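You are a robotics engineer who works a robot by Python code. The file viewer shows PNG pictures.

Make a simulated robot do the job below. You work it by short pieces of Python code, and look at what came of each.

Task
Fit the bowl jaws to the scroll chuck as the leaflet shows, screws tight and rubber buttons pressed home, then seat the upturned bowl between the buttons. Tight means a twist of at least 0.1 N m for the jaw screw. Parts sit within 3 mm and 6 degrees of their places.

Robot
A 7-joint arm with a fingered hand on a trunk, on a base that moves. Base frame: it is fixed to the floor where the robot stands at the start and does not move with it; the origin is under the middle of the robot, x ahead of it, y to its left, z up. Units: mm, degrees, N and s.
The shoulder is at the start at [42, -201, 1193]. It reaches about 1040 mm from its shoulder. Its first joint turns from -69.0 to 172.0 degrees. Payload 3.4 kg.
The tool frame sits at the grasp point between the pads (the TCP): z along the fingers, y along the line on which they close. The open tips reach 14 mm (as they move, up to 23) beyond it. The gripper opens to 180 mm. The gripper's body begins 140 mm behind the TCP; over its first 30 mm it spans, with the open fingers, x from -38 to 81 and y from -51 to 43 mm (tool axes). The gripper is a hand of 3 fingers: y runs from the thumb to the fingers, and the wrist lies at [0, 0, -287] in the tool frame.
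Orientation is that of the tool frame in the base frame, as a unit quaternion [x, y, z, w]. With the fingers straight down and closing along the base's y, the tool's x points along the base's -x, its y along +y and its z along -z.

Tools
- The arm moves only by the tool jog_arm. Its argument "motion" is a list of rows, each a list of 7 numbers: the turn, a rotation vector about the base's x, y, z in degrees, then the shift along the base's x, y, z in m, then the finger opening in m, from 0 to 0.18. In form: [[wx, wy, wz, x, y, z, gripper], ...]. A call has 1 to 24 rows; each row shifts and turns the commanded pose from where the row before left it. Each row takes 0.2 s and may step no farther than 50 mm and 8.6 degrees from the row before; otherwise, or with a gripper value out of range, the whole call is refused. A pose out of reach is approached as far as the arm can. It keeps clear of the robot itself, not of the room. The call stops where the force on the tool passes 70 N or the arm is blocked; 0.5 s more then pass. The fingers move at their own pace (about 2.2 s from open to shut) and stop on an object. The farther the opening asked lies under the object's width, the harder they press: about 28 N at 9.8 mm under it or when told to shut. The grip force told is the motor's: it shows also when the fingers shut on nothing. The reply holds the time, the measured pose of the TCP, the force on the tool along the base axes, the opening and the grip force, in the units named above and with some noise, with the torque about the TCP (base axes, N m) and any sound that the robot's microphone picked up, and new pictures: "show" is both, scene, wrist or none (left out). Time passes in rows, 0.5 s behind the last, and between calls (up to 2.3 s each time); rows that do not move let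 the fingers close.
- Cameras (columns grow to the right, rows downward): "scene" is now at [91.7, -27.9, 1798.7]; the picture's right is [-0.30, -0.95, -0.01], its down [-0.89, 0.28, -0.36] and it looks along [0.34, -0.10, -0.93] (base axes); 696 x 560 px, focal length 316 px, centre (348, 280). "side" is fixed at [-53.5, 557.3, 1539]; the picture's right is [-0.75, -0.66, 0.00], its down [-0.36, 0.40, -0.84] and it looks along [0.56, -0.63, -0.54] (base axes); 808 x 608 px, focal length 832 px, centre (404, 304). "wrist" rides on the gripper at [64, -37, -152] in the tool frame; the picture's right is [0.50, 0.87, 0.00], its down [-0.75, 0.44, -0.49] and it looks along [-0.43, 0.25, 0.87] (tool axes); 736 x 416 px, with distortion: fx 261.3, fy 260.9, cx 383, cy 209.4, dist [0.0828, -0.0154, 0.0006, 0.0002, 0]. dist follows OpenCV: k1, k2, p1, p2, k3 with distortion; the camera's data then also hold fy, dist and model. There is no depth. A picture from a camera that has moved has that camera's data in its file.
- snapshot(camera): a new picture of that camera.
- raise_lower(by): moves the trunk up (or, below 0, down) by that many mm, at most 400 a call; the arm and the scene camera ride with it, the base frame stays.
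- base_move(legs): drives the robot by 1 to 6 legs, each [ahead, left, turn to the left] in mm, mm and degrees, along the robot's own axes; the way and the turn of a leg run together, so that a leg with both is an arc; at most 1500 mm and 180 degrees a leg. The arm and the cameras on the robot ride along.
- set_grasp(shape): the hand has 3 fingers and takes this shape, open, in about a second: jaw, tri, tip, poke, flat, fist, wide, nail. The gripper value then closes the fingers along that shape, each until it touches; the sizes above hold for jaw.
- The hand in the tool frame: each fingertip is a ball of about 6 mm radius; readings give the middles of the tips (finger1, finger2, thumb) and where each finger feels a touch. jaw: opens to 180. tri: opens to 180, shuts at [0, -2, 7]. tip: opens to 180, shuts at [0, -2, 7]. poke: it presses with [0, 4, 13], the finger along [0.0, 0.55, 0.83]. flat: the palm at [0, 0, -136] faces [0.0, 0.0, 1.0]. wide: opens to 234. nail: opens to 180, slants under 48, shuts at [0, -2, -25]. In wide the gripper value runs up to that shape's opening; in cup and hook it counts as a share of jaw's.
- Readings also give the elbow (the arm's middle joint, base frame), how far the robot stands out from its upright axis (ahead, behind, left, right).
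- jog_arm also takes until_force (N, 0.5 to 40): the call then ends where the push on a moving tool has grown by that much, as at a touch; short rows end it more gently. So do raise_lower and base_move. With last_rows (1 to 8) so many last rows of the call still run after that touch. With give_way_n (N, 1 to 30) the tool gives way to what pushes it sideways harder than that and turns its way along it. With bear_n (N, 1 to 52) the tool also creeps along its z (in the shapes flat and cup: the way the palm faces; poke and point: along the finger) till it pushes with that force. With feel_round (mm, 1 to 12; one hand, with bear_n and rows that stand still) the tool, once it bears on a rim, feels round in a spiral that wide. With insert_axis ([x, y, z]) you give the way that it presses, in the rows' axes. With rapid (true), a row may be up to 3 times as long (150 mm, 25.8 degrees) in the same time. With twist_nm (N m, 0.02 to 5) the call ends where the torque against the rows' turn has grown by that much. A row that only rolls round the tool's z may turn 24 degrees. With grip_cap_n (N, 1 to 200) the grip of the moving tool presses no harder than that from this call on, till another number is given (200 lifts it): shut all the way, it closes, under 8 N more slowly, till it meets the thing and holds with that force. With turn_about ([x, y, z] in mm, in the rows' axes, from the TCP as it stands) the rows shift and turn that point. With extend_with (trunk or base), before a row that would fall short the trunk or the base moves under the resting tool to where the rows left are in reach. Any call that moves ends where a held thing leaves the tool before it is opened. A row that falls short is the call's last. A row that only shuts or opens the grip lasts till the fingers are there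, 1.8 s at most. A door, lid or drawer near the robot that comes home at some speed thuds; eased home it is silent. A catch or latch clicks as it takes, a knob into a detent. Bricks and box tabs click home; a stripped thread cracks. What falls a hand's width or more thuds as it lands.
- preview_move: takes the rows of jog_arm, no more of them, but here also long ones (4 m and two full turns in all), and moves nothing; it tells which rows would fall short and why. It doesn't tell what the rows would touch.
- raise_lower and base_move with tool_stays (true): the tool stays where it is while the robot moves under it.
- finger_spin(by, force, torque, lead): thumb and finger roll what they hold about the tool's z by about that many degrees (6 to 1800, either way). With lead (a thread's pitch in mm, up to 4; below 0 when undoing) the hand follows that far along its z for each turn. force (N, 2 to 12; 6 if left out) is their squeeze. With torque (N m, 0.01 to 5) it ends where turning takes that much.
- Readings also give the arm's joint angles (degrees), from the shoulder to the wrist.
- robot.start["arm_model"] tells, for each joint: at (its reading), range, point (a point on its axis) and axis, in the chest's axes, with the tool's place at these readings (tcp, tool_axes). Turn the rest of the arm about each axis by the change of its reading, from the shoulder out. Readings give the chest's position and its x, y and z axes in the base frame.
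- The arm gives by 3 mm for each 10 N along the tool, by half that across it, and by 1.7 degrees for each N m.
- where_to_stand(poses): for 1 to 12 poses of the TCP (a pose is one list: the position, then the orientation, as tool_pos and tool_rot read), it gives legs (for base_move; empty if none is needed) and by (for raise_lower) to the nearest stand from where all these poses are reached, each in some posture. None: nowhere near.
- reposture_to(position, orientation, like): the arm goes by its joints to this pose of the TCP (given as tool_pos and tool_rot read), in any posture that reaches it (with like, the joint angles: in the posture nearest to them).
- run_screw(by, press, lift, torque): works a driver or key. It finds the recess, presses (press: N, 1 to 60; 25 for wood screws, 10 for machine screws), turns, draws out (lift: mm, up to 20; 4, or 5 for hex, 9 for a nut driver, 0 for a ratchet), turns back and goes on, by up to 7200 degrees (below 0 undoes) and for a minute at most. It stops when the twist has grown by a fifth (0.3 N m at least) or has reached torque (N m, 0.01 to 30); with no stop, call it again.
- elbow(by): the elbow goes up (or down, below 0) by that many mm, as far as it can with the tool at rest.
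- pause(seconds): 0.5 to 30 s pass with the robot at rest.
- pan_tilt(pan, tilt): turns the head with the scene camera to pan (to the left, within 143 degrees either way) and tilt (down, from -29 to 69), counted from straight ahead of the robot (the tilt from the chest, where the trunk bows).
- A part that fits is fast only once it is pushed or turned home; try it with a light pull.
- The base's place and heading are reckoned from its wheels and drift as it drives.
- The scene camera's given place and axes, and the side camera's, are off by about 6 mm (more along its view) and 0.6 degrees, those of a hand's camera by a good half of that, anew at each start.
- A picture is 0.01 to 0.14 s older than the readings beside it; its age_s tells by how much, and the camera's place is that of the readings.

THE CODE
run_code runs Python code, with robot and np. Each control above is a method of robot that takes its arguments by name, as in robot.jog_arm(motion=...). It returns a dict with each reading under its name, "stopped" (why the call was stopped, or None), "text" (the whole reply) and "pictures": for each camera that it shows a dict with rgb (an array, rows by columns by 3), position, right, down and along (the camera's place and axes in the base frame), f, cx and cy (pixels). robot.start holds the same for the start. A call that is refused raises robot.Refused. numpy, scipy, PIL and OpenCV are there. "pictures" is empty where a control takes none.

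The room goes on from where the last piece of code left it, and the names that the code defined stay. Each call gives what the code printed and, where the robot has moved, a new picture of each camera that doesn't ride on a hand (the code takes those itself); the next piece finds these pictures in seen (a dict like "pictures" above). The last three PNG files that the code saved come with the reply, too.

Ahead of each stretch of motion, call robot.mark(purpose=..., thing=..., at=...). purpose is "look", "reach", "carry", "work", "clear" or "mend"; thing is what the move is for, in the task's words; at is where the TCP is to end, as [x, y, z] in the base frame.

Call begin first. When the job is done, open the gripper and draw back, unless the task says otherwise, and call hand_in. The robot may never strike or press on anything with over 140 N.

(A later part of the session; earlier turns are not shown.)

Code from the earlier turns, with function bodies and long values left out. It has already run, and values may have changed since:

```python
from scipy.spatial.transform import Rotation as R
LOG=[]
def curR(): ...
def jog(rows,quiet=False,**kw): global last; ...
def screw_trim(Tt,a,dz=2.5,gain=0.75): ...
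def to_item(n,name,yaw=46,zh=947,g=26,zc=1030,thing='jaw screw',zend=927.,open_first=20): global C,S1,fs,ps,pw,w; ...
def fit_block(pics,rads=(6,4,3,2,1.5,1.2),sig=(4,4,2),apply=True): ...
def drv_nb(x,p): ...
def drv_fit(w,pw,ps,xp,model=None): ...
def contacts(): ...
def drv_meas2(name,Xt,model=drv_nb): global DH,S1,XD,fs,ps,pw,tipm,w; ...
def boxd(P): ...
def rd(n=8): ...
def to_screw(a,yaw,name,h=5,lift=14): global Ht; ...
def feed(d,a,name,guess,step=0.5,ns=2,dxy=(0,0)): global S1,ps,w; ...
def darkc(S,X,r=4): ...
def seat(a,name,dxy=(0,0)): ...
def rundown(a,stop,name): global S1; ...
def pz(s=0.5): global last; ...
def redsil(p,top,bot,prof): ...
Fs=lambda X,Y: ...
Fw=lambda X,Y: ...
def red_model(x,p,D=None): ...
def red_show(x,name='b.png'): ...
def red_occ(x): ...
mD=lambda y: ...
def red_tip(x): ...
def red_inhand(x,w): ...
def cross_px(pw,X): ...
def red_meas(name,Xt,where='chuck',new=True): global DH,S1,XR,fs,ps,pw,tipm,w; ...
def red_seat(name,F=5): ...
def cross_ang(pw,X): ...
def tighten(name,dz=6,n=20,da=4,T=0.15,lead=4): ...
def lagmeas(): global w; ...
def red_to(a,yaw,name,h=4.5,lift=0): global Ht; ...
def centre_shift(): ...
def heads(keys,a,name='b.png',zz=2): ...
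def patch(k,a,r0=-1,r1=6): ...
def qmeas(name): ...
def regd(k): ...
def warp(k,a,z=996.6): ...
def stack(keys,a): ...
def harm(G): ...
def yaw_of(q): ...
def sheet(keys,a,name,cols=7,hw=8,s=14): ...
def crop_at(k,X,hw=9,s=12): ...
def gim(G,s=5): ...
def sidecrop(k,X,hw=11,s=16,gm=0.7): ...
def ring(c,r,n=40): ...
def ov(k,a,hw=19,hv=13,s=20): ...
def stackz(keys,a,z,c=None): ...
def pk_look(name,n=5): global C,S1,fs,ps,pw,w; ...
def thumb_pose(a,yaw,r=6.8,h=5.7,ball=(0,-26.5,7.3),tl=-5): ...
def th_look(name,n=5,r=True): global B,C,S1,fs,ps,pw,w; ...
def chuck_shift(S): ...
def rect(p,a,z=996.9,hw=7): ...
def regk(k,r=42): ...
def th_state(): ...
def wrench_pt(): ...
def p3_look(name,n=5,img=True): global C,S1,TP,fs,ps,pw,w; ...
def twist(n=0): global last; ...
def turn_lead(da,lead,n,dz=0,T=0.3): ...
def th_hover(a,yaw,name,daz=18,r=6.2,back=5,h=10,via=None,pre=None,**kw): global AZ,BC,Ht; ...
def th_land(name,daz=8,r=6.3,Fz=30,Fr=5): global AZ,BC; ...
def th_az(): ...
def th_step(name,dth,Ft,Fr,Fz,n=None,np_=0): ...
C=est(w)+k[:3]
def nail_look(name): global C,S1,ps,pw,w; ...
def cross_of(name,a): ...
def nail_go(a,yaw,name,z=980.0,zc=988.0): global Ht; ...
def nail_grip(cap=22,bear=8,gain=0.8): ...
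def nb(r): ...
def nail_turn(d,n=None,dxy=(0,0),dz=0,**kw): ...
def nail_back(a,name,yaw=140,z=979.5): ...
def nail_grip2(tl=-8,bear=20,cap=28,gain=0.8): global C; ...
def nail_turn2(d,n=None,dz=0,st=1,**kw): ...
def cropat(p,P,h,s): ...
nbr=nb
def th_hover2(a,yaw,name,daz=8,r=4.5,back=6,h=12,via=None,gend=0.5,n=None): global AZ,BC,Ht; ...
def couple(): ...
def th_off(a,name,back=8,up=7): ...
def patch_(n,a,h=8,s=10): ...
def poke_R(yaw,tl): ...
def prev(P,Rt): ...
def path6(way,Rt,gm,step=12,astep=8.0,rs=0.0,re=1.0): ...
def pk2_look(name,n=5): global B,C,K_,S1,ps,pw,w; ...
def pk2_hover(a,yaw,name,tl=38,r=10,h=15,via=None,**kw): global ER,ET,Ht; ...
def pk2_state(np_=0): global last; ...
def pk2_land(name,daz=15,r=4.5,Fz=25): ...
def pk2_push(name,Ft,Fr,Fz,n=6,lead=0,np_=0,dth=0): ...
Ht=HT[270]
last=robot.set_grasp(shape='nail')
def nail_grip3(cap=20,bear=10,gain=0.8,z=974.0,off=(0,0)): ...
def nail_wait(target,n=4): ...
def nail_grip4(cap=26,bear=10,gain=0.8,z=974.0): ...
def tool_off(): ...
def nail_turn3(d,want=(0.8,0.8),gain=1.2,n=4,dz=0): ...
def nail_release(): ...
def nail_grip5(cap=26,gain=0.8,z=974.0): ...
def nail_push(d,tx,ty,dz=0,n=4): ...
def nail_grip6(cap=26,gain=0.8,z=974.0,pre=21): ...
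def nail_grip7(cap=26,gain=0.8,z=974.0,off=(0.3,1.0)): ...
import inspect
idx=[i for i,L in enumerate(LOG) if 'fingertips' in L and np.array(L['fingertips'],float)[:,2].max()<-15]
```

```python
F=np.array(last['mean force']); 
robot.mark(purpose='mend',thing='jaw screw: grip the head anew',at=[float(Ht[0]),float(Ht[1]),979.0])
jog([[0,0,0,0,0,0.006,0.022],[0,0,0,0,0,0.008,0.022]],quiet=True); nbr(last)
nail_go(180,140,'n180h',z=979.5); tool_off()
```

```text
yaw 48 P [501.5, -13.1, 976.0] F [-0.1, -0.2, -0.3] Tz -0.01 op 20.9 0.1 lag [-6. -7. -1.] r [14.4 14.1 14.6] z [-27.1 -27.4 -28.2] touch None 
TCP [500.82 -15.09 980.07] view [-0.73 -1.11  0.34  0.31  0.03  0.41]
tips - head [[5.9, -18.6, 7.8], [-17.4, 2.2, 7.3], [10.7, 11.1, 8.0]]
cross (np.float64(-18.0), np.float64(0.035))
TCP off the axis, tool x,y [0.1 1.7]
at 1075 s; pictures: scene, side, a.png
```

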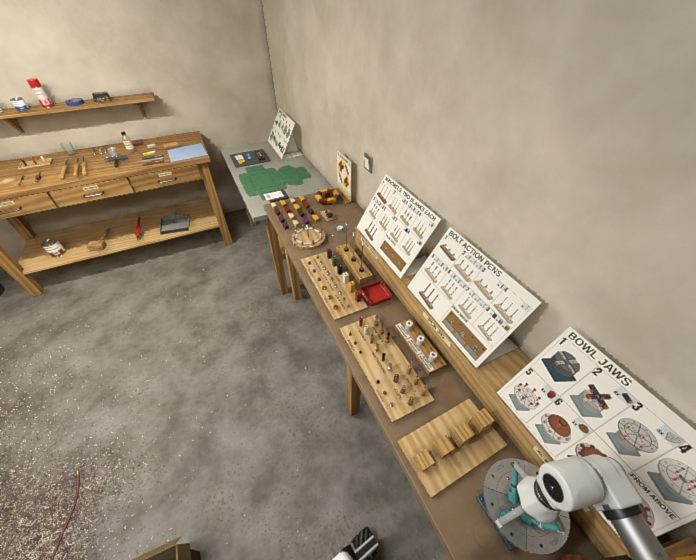

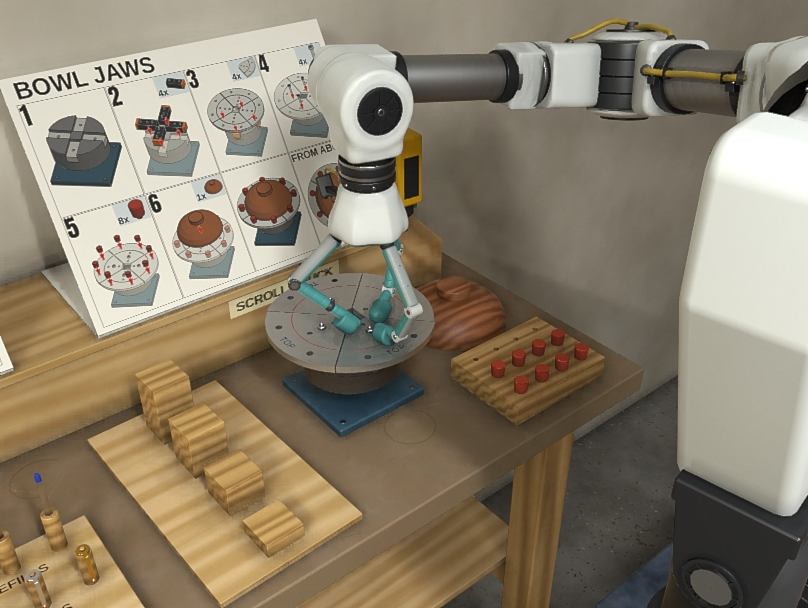

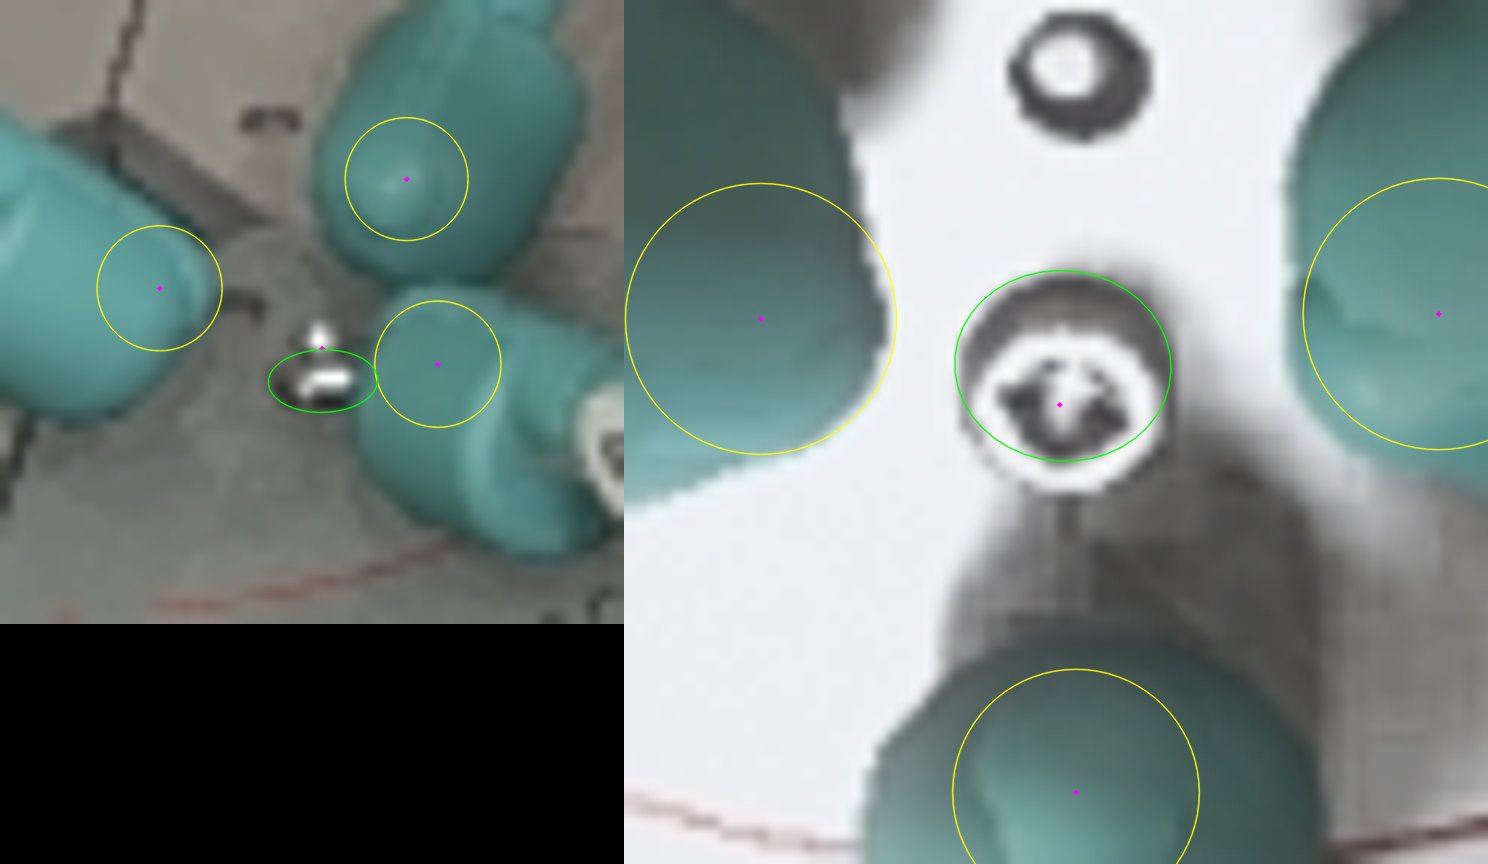

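```python
robot.mark(purpose='work',thing='jaw screw: tighten with the fingertips',at=[float(Ht[0]),float(Ht[1]),972.5])
e=Ht[:2]+curR().apply([0.3,1.0,0])[:2]-C[:2]
jog([[0,0,0,e[0]*.6/1000,e[1]*.6/1000,-0.0035,0.022],[0,0,0,0,0,-0.003,0.022]],quiet=True); nbr(last)
jog([[0,0,0,0,0,0,0.0]]*6,grip_cap_n=9,bear_n=11,quiet=True); nbr(last)
nail_look('n180i'); tool_off()
```

```text
yaw 140 P [502.2, -13.6, 974.8] F [-0.4, 0.8, 1.7] Tz 0.03 op 22.3 0.0 lag [-2.  3.  3.] r [18.3 16.9 17.2] z [-25.2 -24.6 -25.2] touch [None, None, [0.7, -15.4, -18.1]] 
yaw 140 P [500.7, -14.3, 972.6] F [-0.2, -0.12, 10.03] Tz -0.01 op 8.5 4.9 lag [-7. -4.  4.] r [ 9.2 10.1  8.2] z [-25.6 -25.8 -26.9] touch [[4.3, 2.2, -23.3], [-5.1, 1.9, -22.5], [0.8, -6.2, -23.7]] 
TCP [500.8  -14.4  973.18] view [-0.15 -0.25  0.39  0.27 -0.07  0.29]
tips - head [[3.1, -9.1, 1.3], [-11.1, 0.3, 1.6], [4.7, 5.0, 2.7]]
TCP off the axis, tool x,y [-0.3  1.2]
at 1079 s; pictures: scene, side, a.png
```

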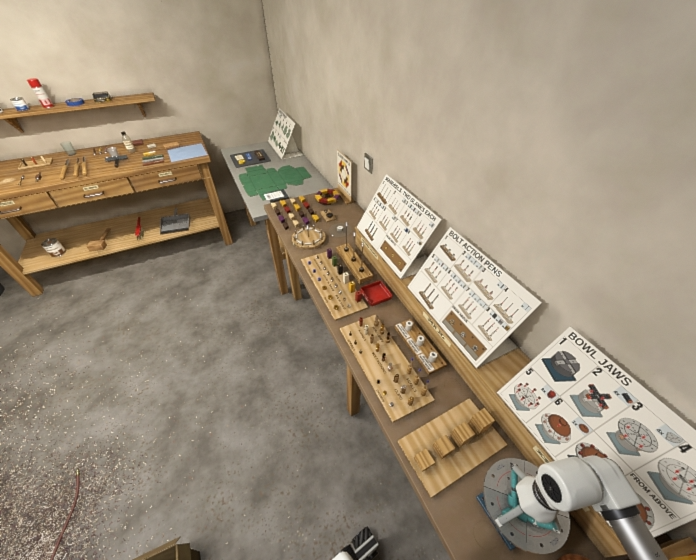

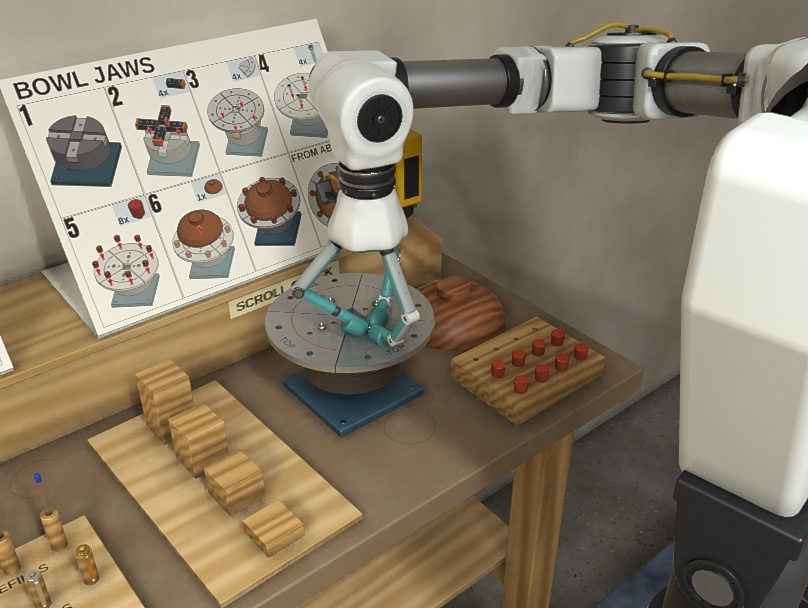

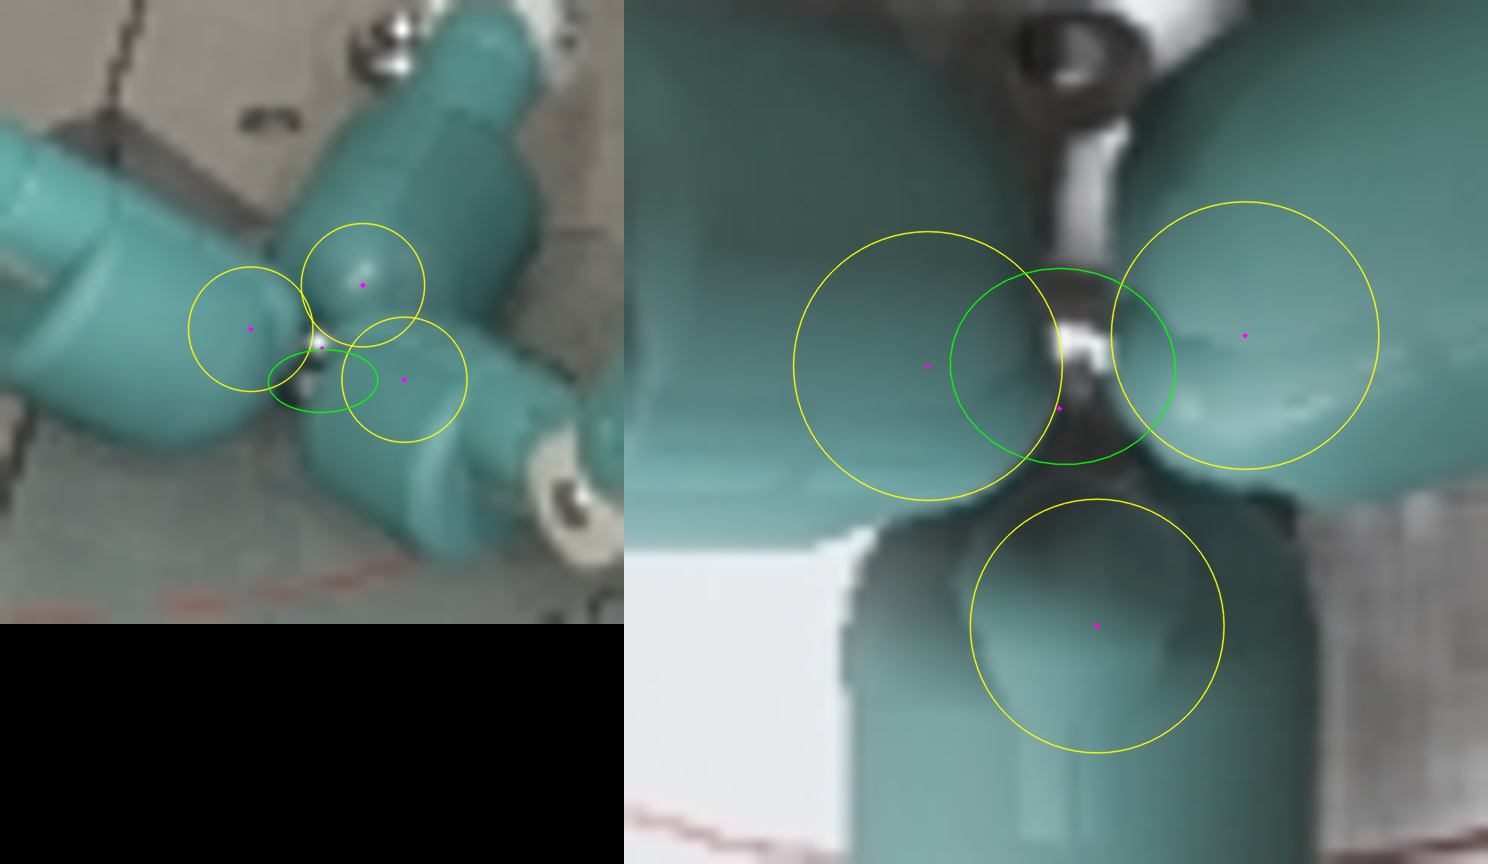

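```python
jog([[0,0,0,0,0,0,0.0]]*2,grip_cap_n=26,quiet=True); nbr(last)
for i in range(3):
    if last['finger_force']>7: break
    nail_turn(-12,n=2,dz=-1.5 if last['mean force'][2]<14 else 0)
if last['finger_force']>7: nail_wait(26,3)
nail_look('n180j'); tool_off()
```

```text
yaw 140 P [500.9, -14.1, 972.7] F [-0.26, -0.19, 10.4] Tz -0.01 op 8.4 5.3 lag [-2. -4.  4.] r [ 9.6 10.1  8.2] z [-26.4 -25.8 -26.9] touch [[4.5, 3.5, -22.8], [-4.7, 2.4, -21.8], [-0.8, -6.6, -23.4]] 
yaw 128 P [500.8, -13.8, 972.4] F [-0.92, -0.42, 13.84] Tz 0.04 op 8.7 4.6 lag [-6. -7.  4.] r [10.2 10.9  8.2] z [-26.1 -26.3 -26.9] touch [[4.7, 2.7, -21.4], [-5.8, 4.7, -21.5], [-0.2, -5.4, -23.8]] 
yaw 116 P [501.7, -12.7, 972.8] F [-0.22, 1.09, 16.81] Tz 0.07 op 9.1 5.1 lag [  1. -17.   4.] r [ 9.4 10.3  8.2] z [-26.8 -26.6 -26.9] touch [[6.6, 2.9, -22.0], [-5.0, 5.2, -21.3], [1.1, -6.3, -22.6]] 
yaw 104 P [501.5, -13.0, 972.7] F [1.15, -0.74, 15.66] Tz 0.05 op 9.5 5.1 lag [  1. -17.  -1.] r [ 9.4 10.3  7.2] z [-26.8 -26.6 -27.5] touch [[6.3, 2.3, -21.7], [-5.6, 2.2, -21.8], [0.0, -6.1, -23.6]] 
TCP [501.68 -12.9  972.89] view [0.28 0.64 0.3  0.2  0.01 0.35]
tips - head [[-2.9, -8.4, 2.2], [-9.2, 5.6, 2.1], [6.7, 2.5, 3.0]]
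TCP off the axis, tool x,y [-0.8 -0.1]
at 1082 s; pictures: scene, side, a.png
```

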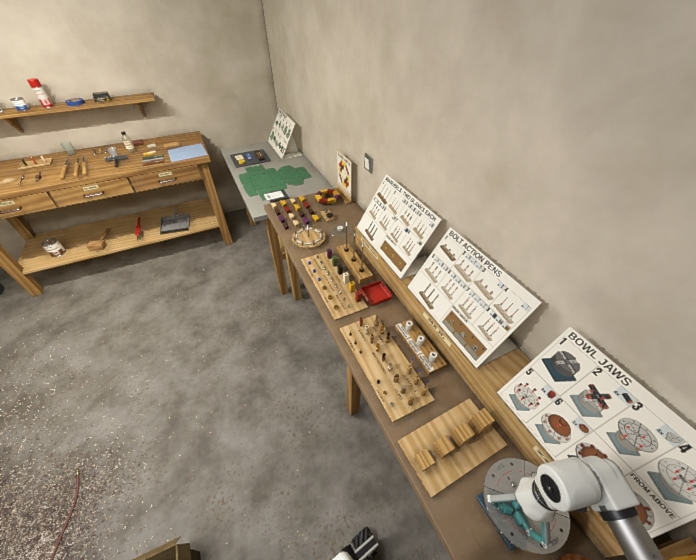

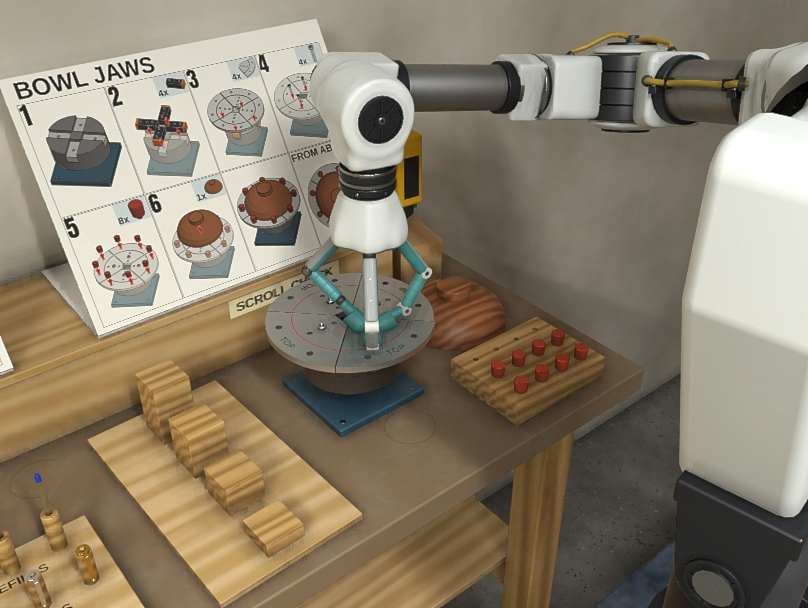

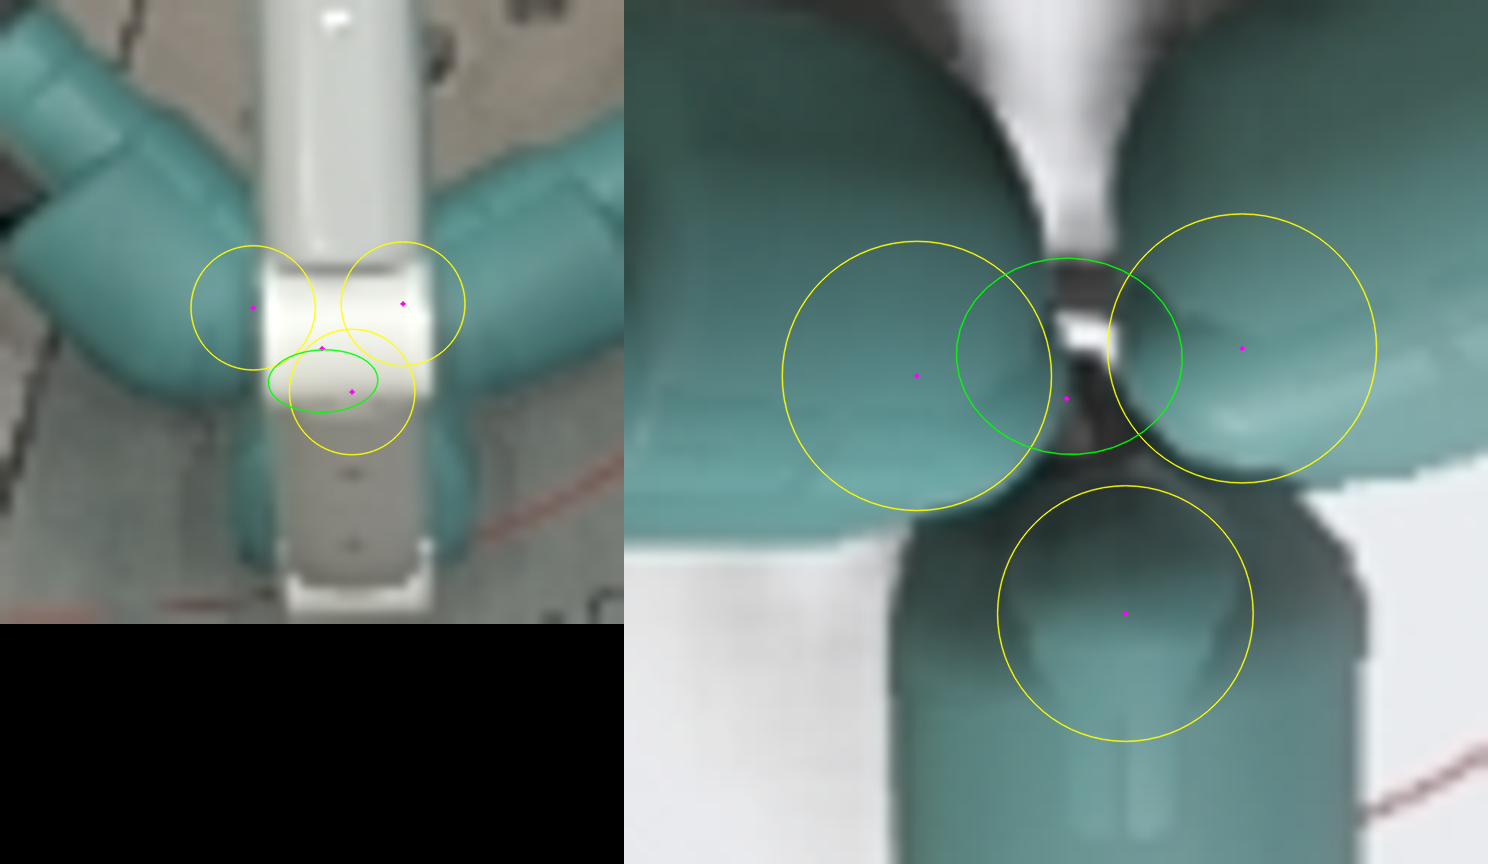

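```python
for i,L in enumerate(LOG):
    t=L.get('text','')
    if 'roll' in t or 'spin' in t:
        print(i, L['tool_pos'], L['opening'], [l for l in t.split('\n') if 'roll' in l or 'spin' in l][0][:420])
print(last['text'])
```

```text
221 [499.8, -13.4, 1159.5] 26.9 stopped: fingers can't tell where a hand driver's tip is: roll it with them, or take a power driver
clock: 1082.1
tool_pos: [501.5, -13.0, 972.7]
tool_rot: [0.789, -0.615, 0.0, -0.004]
contact_force: [1.2, -1.8, 17.0]
mean force: [1.15, -0.74, 15.66]
wrist_torque: [0.02, 0.03, 0.05]
opening: 9.5
finger_force: 5.1
shape: nail
fingertips: [[8.1, 4.8, -26.8], [-7.0, 7.5, -26.6], [-0.1, -7.2, -27.5]]
touch: [[6.3, 2.3, -21.7], [-5.6, 2.2, -21.8], [0.0, -6.1, -23.6]]
joint angles: [71.2, 32.8, -74.9, 102.1, -105.2, 97.2, 52.0]
elbow: [387.9, -348.0, 1224.2]
joints allow a turn about the tool's z of: [130.0, -220.0]
trunk travel left (down, up): [-432.0, 110.0]
robot x, y, heading: [39.1, 33.0, 0.0]
stands out: [568.0, 287.0, 267.0, 463.0]
chest position: [45.0, 30.3, 1327.1]
chest axes: [[1.0, 0.0003, -0.0087], [-0.0003, 1.0, 0.0033], [0.0087, -0.0033, 1.0]]
head pan, tilt: [55.0, 45.0]
stops so far: 2, the hardest at 88 N
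at 1082 s; pictures: none, as the robot has not moved
```

```python
jog([[0,0,0,0,0,0,0.0035]]*2,quiet=True); nbr(last)
jog([[0,0,0,0,0,0,0.0]]*2,quiet=True); nbr(last)
```

```text
yaw 104 P [501.5, -13.0, 972.7] F [0.74, -0.9, 16.22] Tz 0.04 op 9.5 4.9 lag [  1. -17.  -1.] r [ 9.4 10.3  7.2] z [-26.8 -26.6 -27.5] touch [[6.2, 2.6, -21.8], [-6.4, 3.3, -20.6], [0.4, -6.0, -24.3]] 
yaw 104 P [501.5, -13.0, 972.7] F [1.03, -1.01, 16.11] Tz 0.02 op 9.5 4.6 lag [  1. -17.  -1.] r [ 9.4 10.3  7.2] z [-26.8 -26.6 -27.5] touch [[6.0, 3.5, -21.8], [-5.5, 2.6, -22.1], [-0.2, -6.0, -24.2]]
at 1083 s; pictures: scene, side
```

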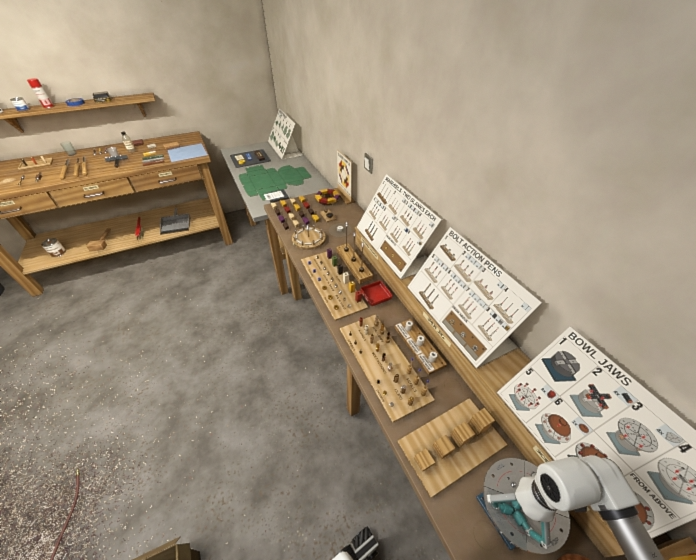

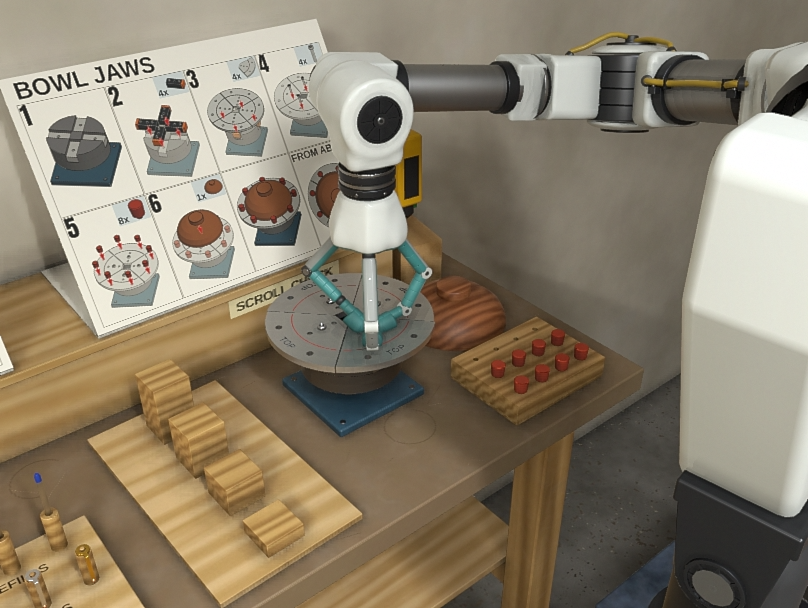

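```python
sh=curR().apply([0.8,1.0,0])
jog([[0,0,0,float(sh[0]/1000),float(sh[1]/1000),0.007,0.0135]],quiet=True); nbr(last)
jog([[0,0,0,0,0,-0.001,0.0135]]+[[0,0,0,0,0,-0.001,0.0]]*5+[[0,0,0,0,0,0,0.0]]*2,quiet=True); nbr(last)
if last['finger_force']>7: nail_wait(26,3)
nail_look('n180k'); tool_off()
```

```text
yaw 104 P [500.2, -13.6, 971.7] F [1.1, -0.1, 2.7] Tz 0.01 op 12.9 0.1 lag [ 1. -7. -1.] r [11.  11.1  9.2] z [-26.5 -26.8 -28.1] touch [[8.6, 5.5, -20.0], [-8.5, 7.1, -19.2], [-0.9, -7.4, -24.4]] 
yaw 104 P [498.7, -13.3, 975.1] F [-1.78, -1.59, 13.74] Tz 0.02 op 10.0 5.0 lag [  1. -10.   1.] r [ 8.4  8.6 10.5] z [-26.4 -25.9 -26.3] touch [[7.2, 3.1, -20.8], [-6.7, 2.6, -20.8], [0.7, -7.6, -24.0]] 
TCP [499.52 -13.81 973.46] view [ 1.1  -0.39 -1.19  0.03  0.01  0.28]
tips - head [[-4.8, -8.3, 2.4], [-9.3, 4.8, 2.0], [7.8, 2.2, 2.4]]
TCP off the axis, tool x,y [-0.4  2.2]
at 1086 s; pictures: scene, side, a.png
```

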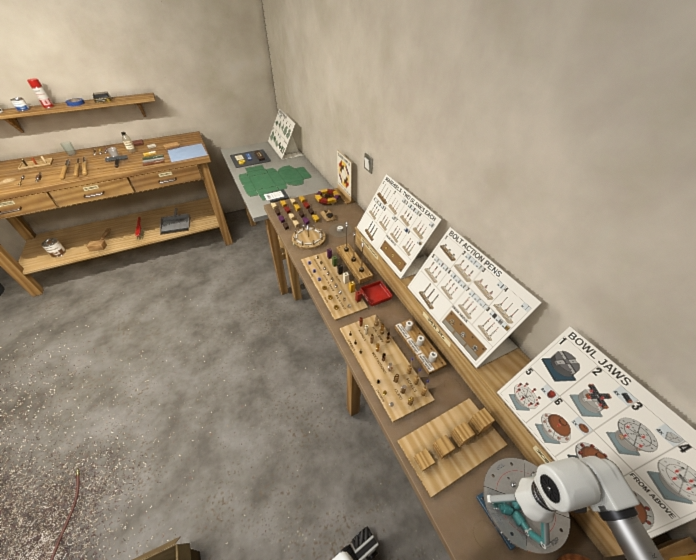

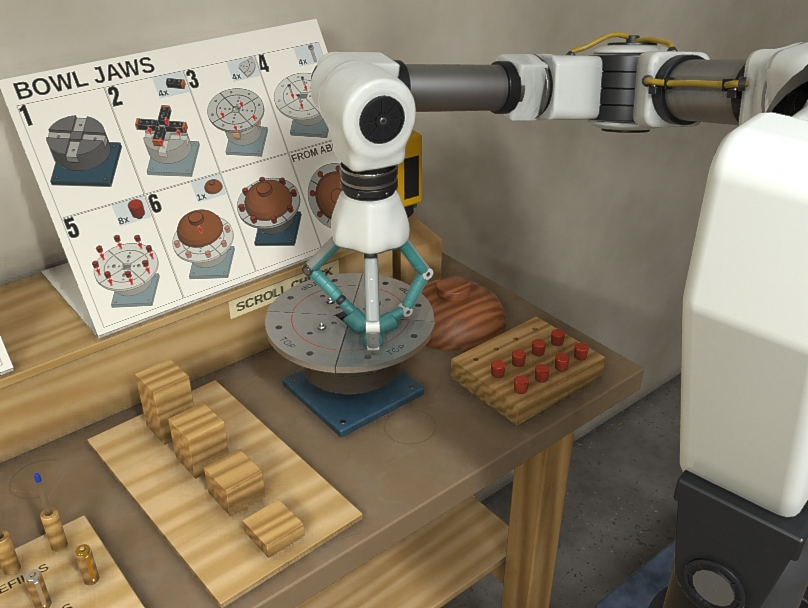

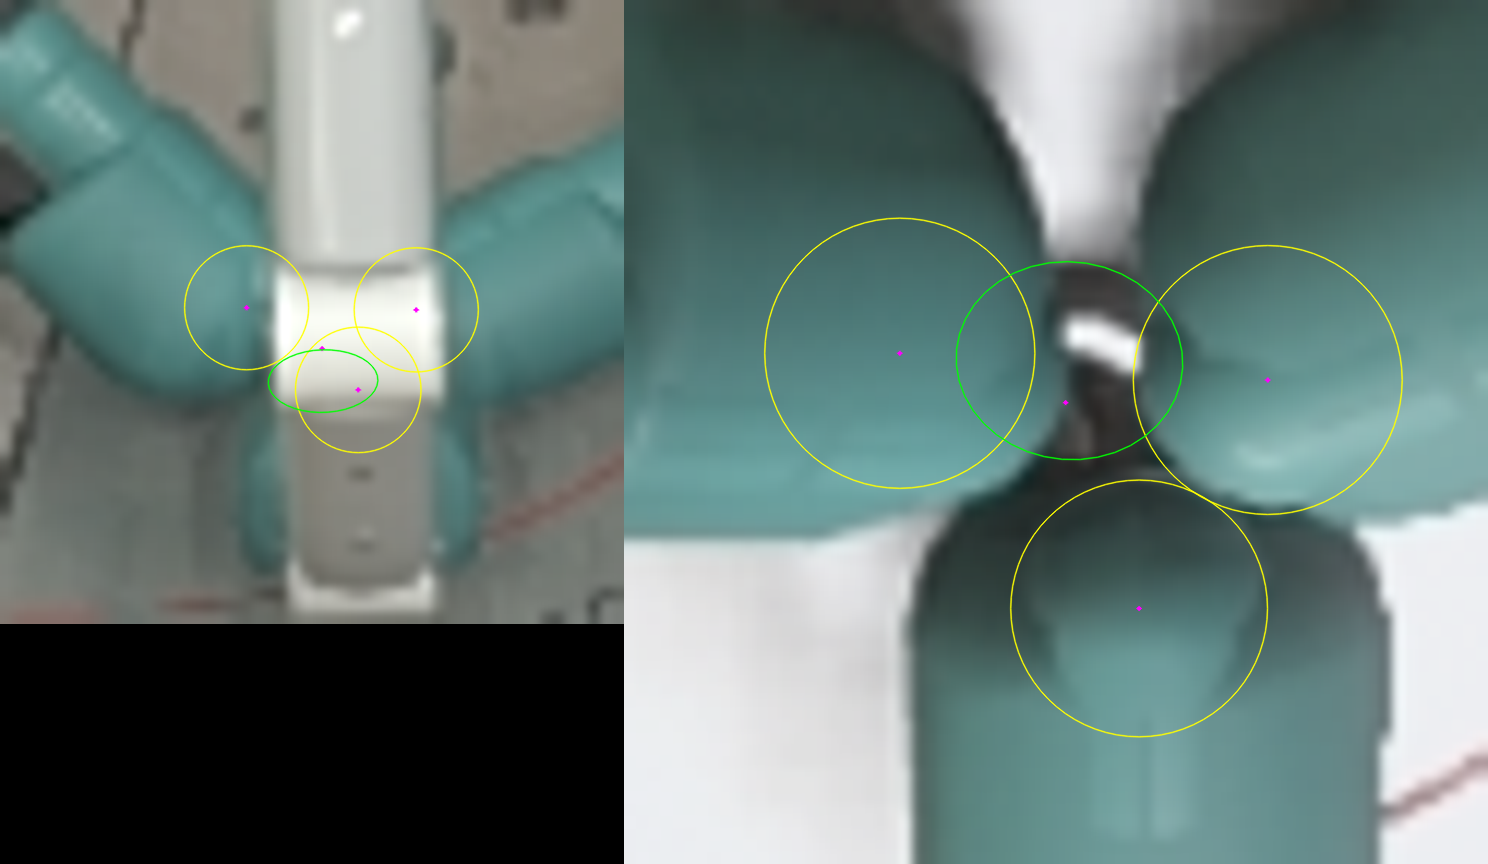

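```python
for i in range(2):
    nail_turn(-12,n=2,dz=-1.0 if last['mean force'][2]<14 else 0)
    if last['finger_force']>7: break
if last['finger_force']>7: nail_wait(26,3)
nail_look('n180l'); tool_off()
```

```text
yaw 92 P [498.5, -12.8, 974.7] F [-1.31, 0.19, 16.33] Tz 0.06 op 10.3 4.8 lag [-11. -13.   1.] r [ 8.7  7.7 10.5] z [-25.5 -25.6 -26.3] touch [[8.2, 2.9, -20.8], [-7.5, 2.7, -20.8], [0.4, -6.8, -23.8]] 
yaw 80 P [498.1, -13.0, 971.3] F [-1.43, 0.81, 17.79] Tz 0.01 op 10.5 11.2 lag [ -0. -16.   0.] r [ 7.   8.4 10.2] z [-26.5 -27.  -28.3] touch [[5.1, 2.0, -21.8], [-6.7, 4.6, -21.1], [-1.2, -8.2, -23.7]] 
yaw 80 P [498.2, -13.1, 971.0] F [-1.15, 0.45, 16.86] Tz 0.0 op 10.6 19.8 lag [ -0. -15.   3.] r [ 7.   9.1 10.6] z [-26.5 -27.2 -29.5] touch [[5.0, 1.6, -22.1], [-6.8, 4.2, -20.7], [-1.0, -8.1, -23.0]] 
yaw 80 P [498.2, -13.0, 970.9] F [-1.05, 0.6, 16.83] Tz -0.07 op 10.4 24.4 lag [ -3. -15.   4.] r [6.4 9.1 8.9] z [-28.5 -27.2 -29.2] touch [[2.5, 0.8, -23.8], [-7.9, 4.2, -20.6], [-1.5, -9.0, -23.0]] 
TCP [499.05 -13.49 971.98] view [ 0.85 -0.14  0.76 -0.03 -0.02  0.13]
tips - head [[-6.8, -5.1, 3.0], [-8.1, 7.4, 1.8], [5.7, -2.3, 3.8]]
TCP off the axis, tool x,y [0.3 2.7]
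at 1090 s; pictures: scene, side, a.png
```

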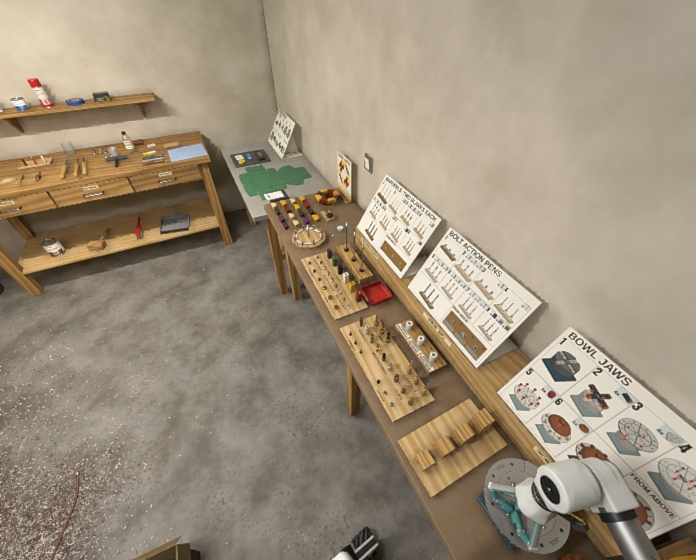

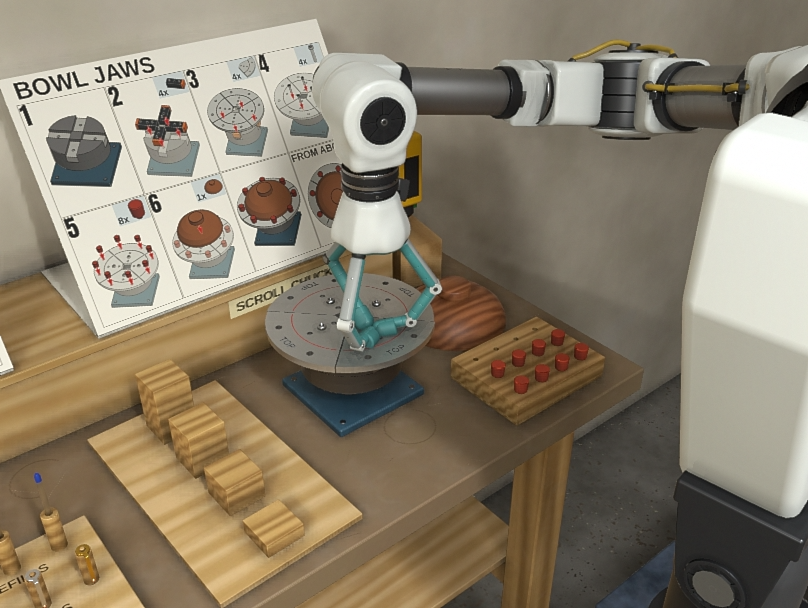

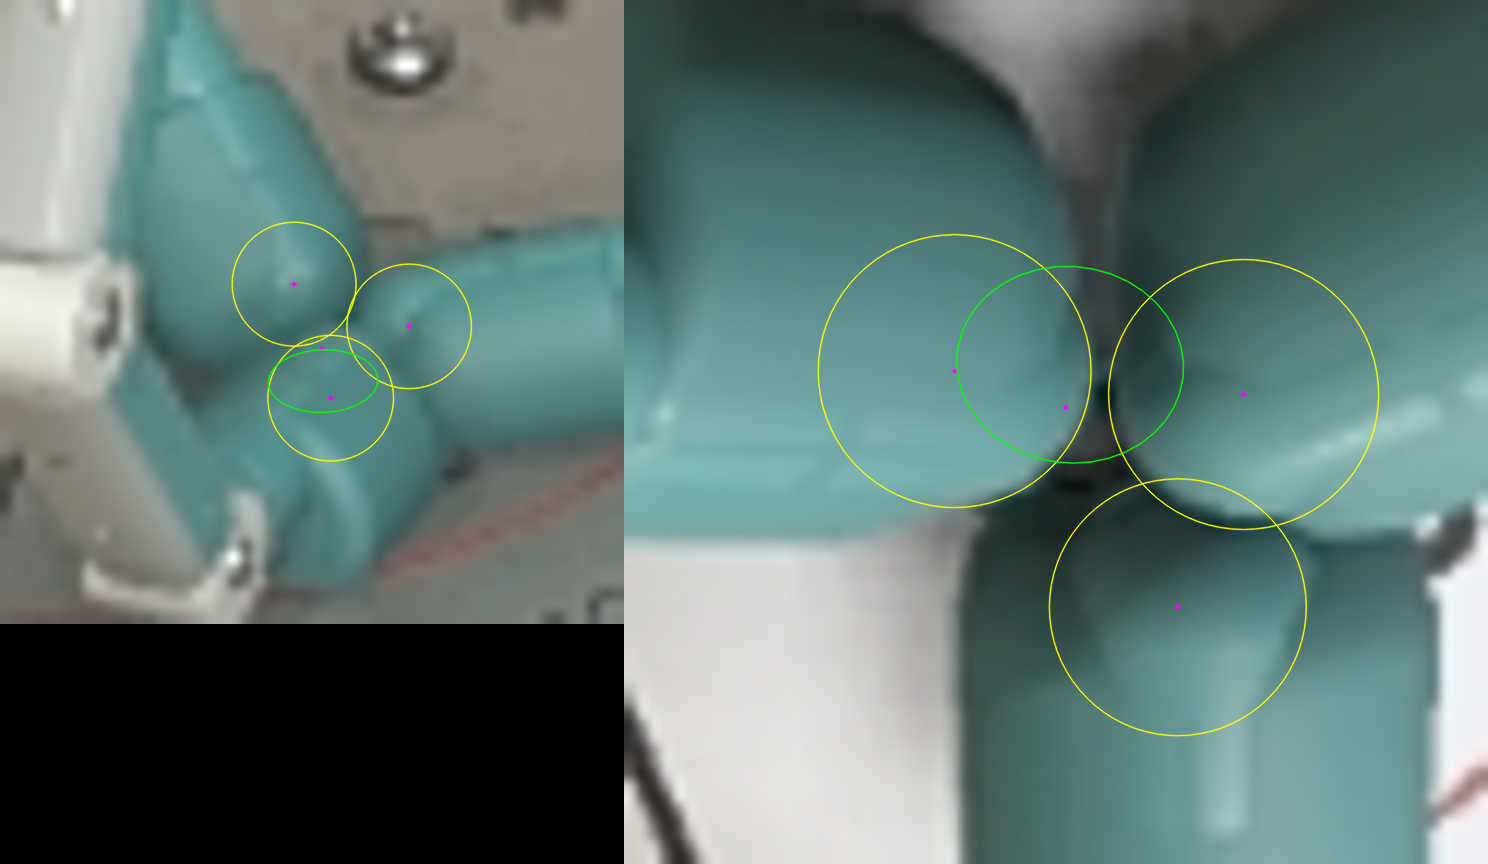

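```python
nail_turn(-25,n=4,dxy=curR().apply([0,-0.8,0])[:2])
nail_look('n180m'); tool_off(); twist(0)
```

```text
yaw 55 P [496.0, -14.0, 971.2] F [-5.53, 1.14, 13.53] Tz 0.09 op 6.6 18.3 lag [-26. -51.  -7.] r [5.7 5.7 3.8] z [-28.  -29.4 -31.3] touch [[3.3, 1.1, -23.4], [-0.7, 2.0, -25.8], [0.8, -3.5, -25.6]] 
TCP [497.23 -14.15 971.13] view [ 0.98 -0.12 -0.27 -0.   -0.14  0.27]
tips - head [[-8.4, -4.9, 1.7], [-8.9, 3.5, 3.1], [-1.5, -2.2, 5.1]]
TCP off the axis, tool x,y [3.  3.5]
F [-5.5  1.1 13.5] Tz [0.09] twist about the screw 0.082
at 1092 s; pictures: scene, side, a.png
```

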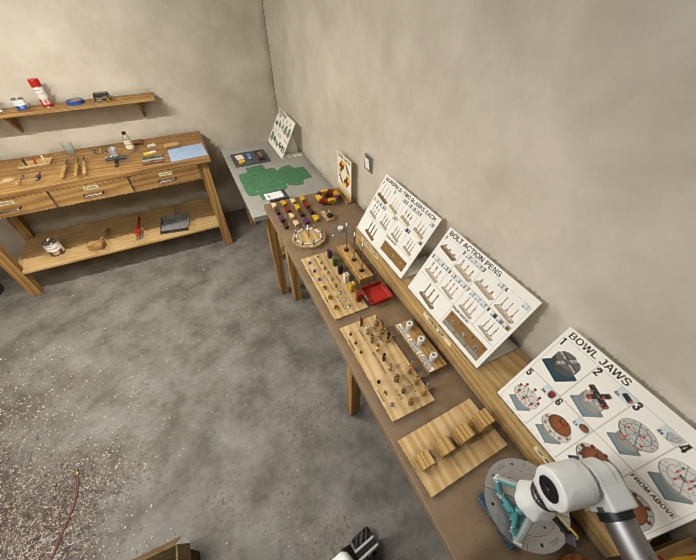

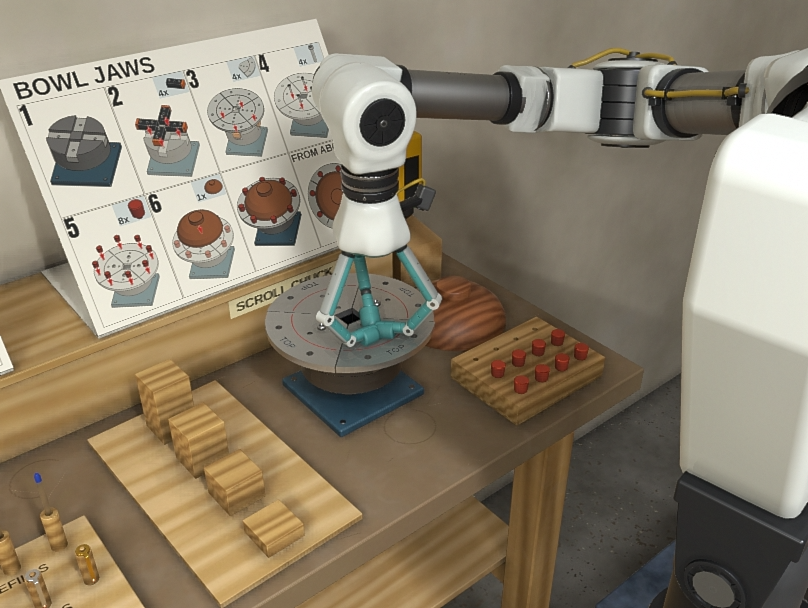

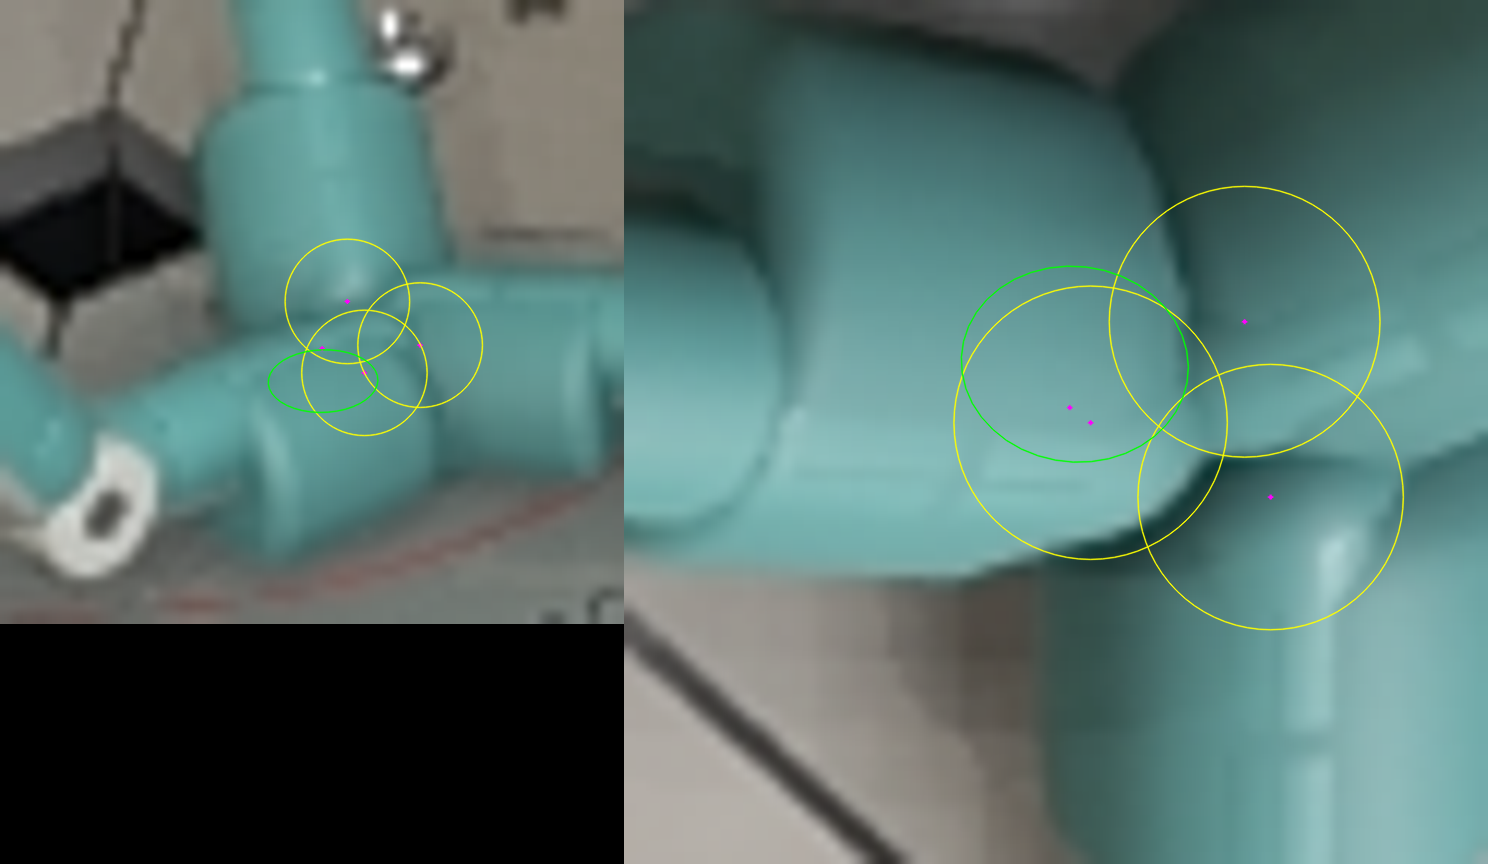

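```python
F=np.array(last['mean force']); 
robot.mark(purpose='mend',thing='jaw screw: grip the head anew',at=[float(Ht[0]),float(Ht[1]),979.0])
jog([[0,0,0,F[0]/1500,F[1]/1500,0.007,0.022],[0,0,0,0,0,0.008,0.022]],quiet=True); nbr(last)
nail_go(180,140,'n180n',z=979.5); tool_off()
```

```text
yaw 55 P [495.1, -13.4, 979.0] F [-0.4, 0.3, 0.0] Tz -0.03 op 20.7 0.0 lag [-2. -7.  1.] r [14.9 14.6 15.7] z [-24.7 -26.1 -25.9] touch None 
TCP [501.02 -15.5  980.26] view [-0.65 -0.84  0.32  0.34  0.01  0.37]
tips - head [[5.9, -16.9, 8.0], [-17.6, 0.4, 8.2], [9.8, 11.3, 7.2]]
cross (np.float64(-9.4), np.float64(0.038))
TCP off the axis, tool x,y [0.6 1.9]
at 1095 s; pictures: scene, side, a.png
```

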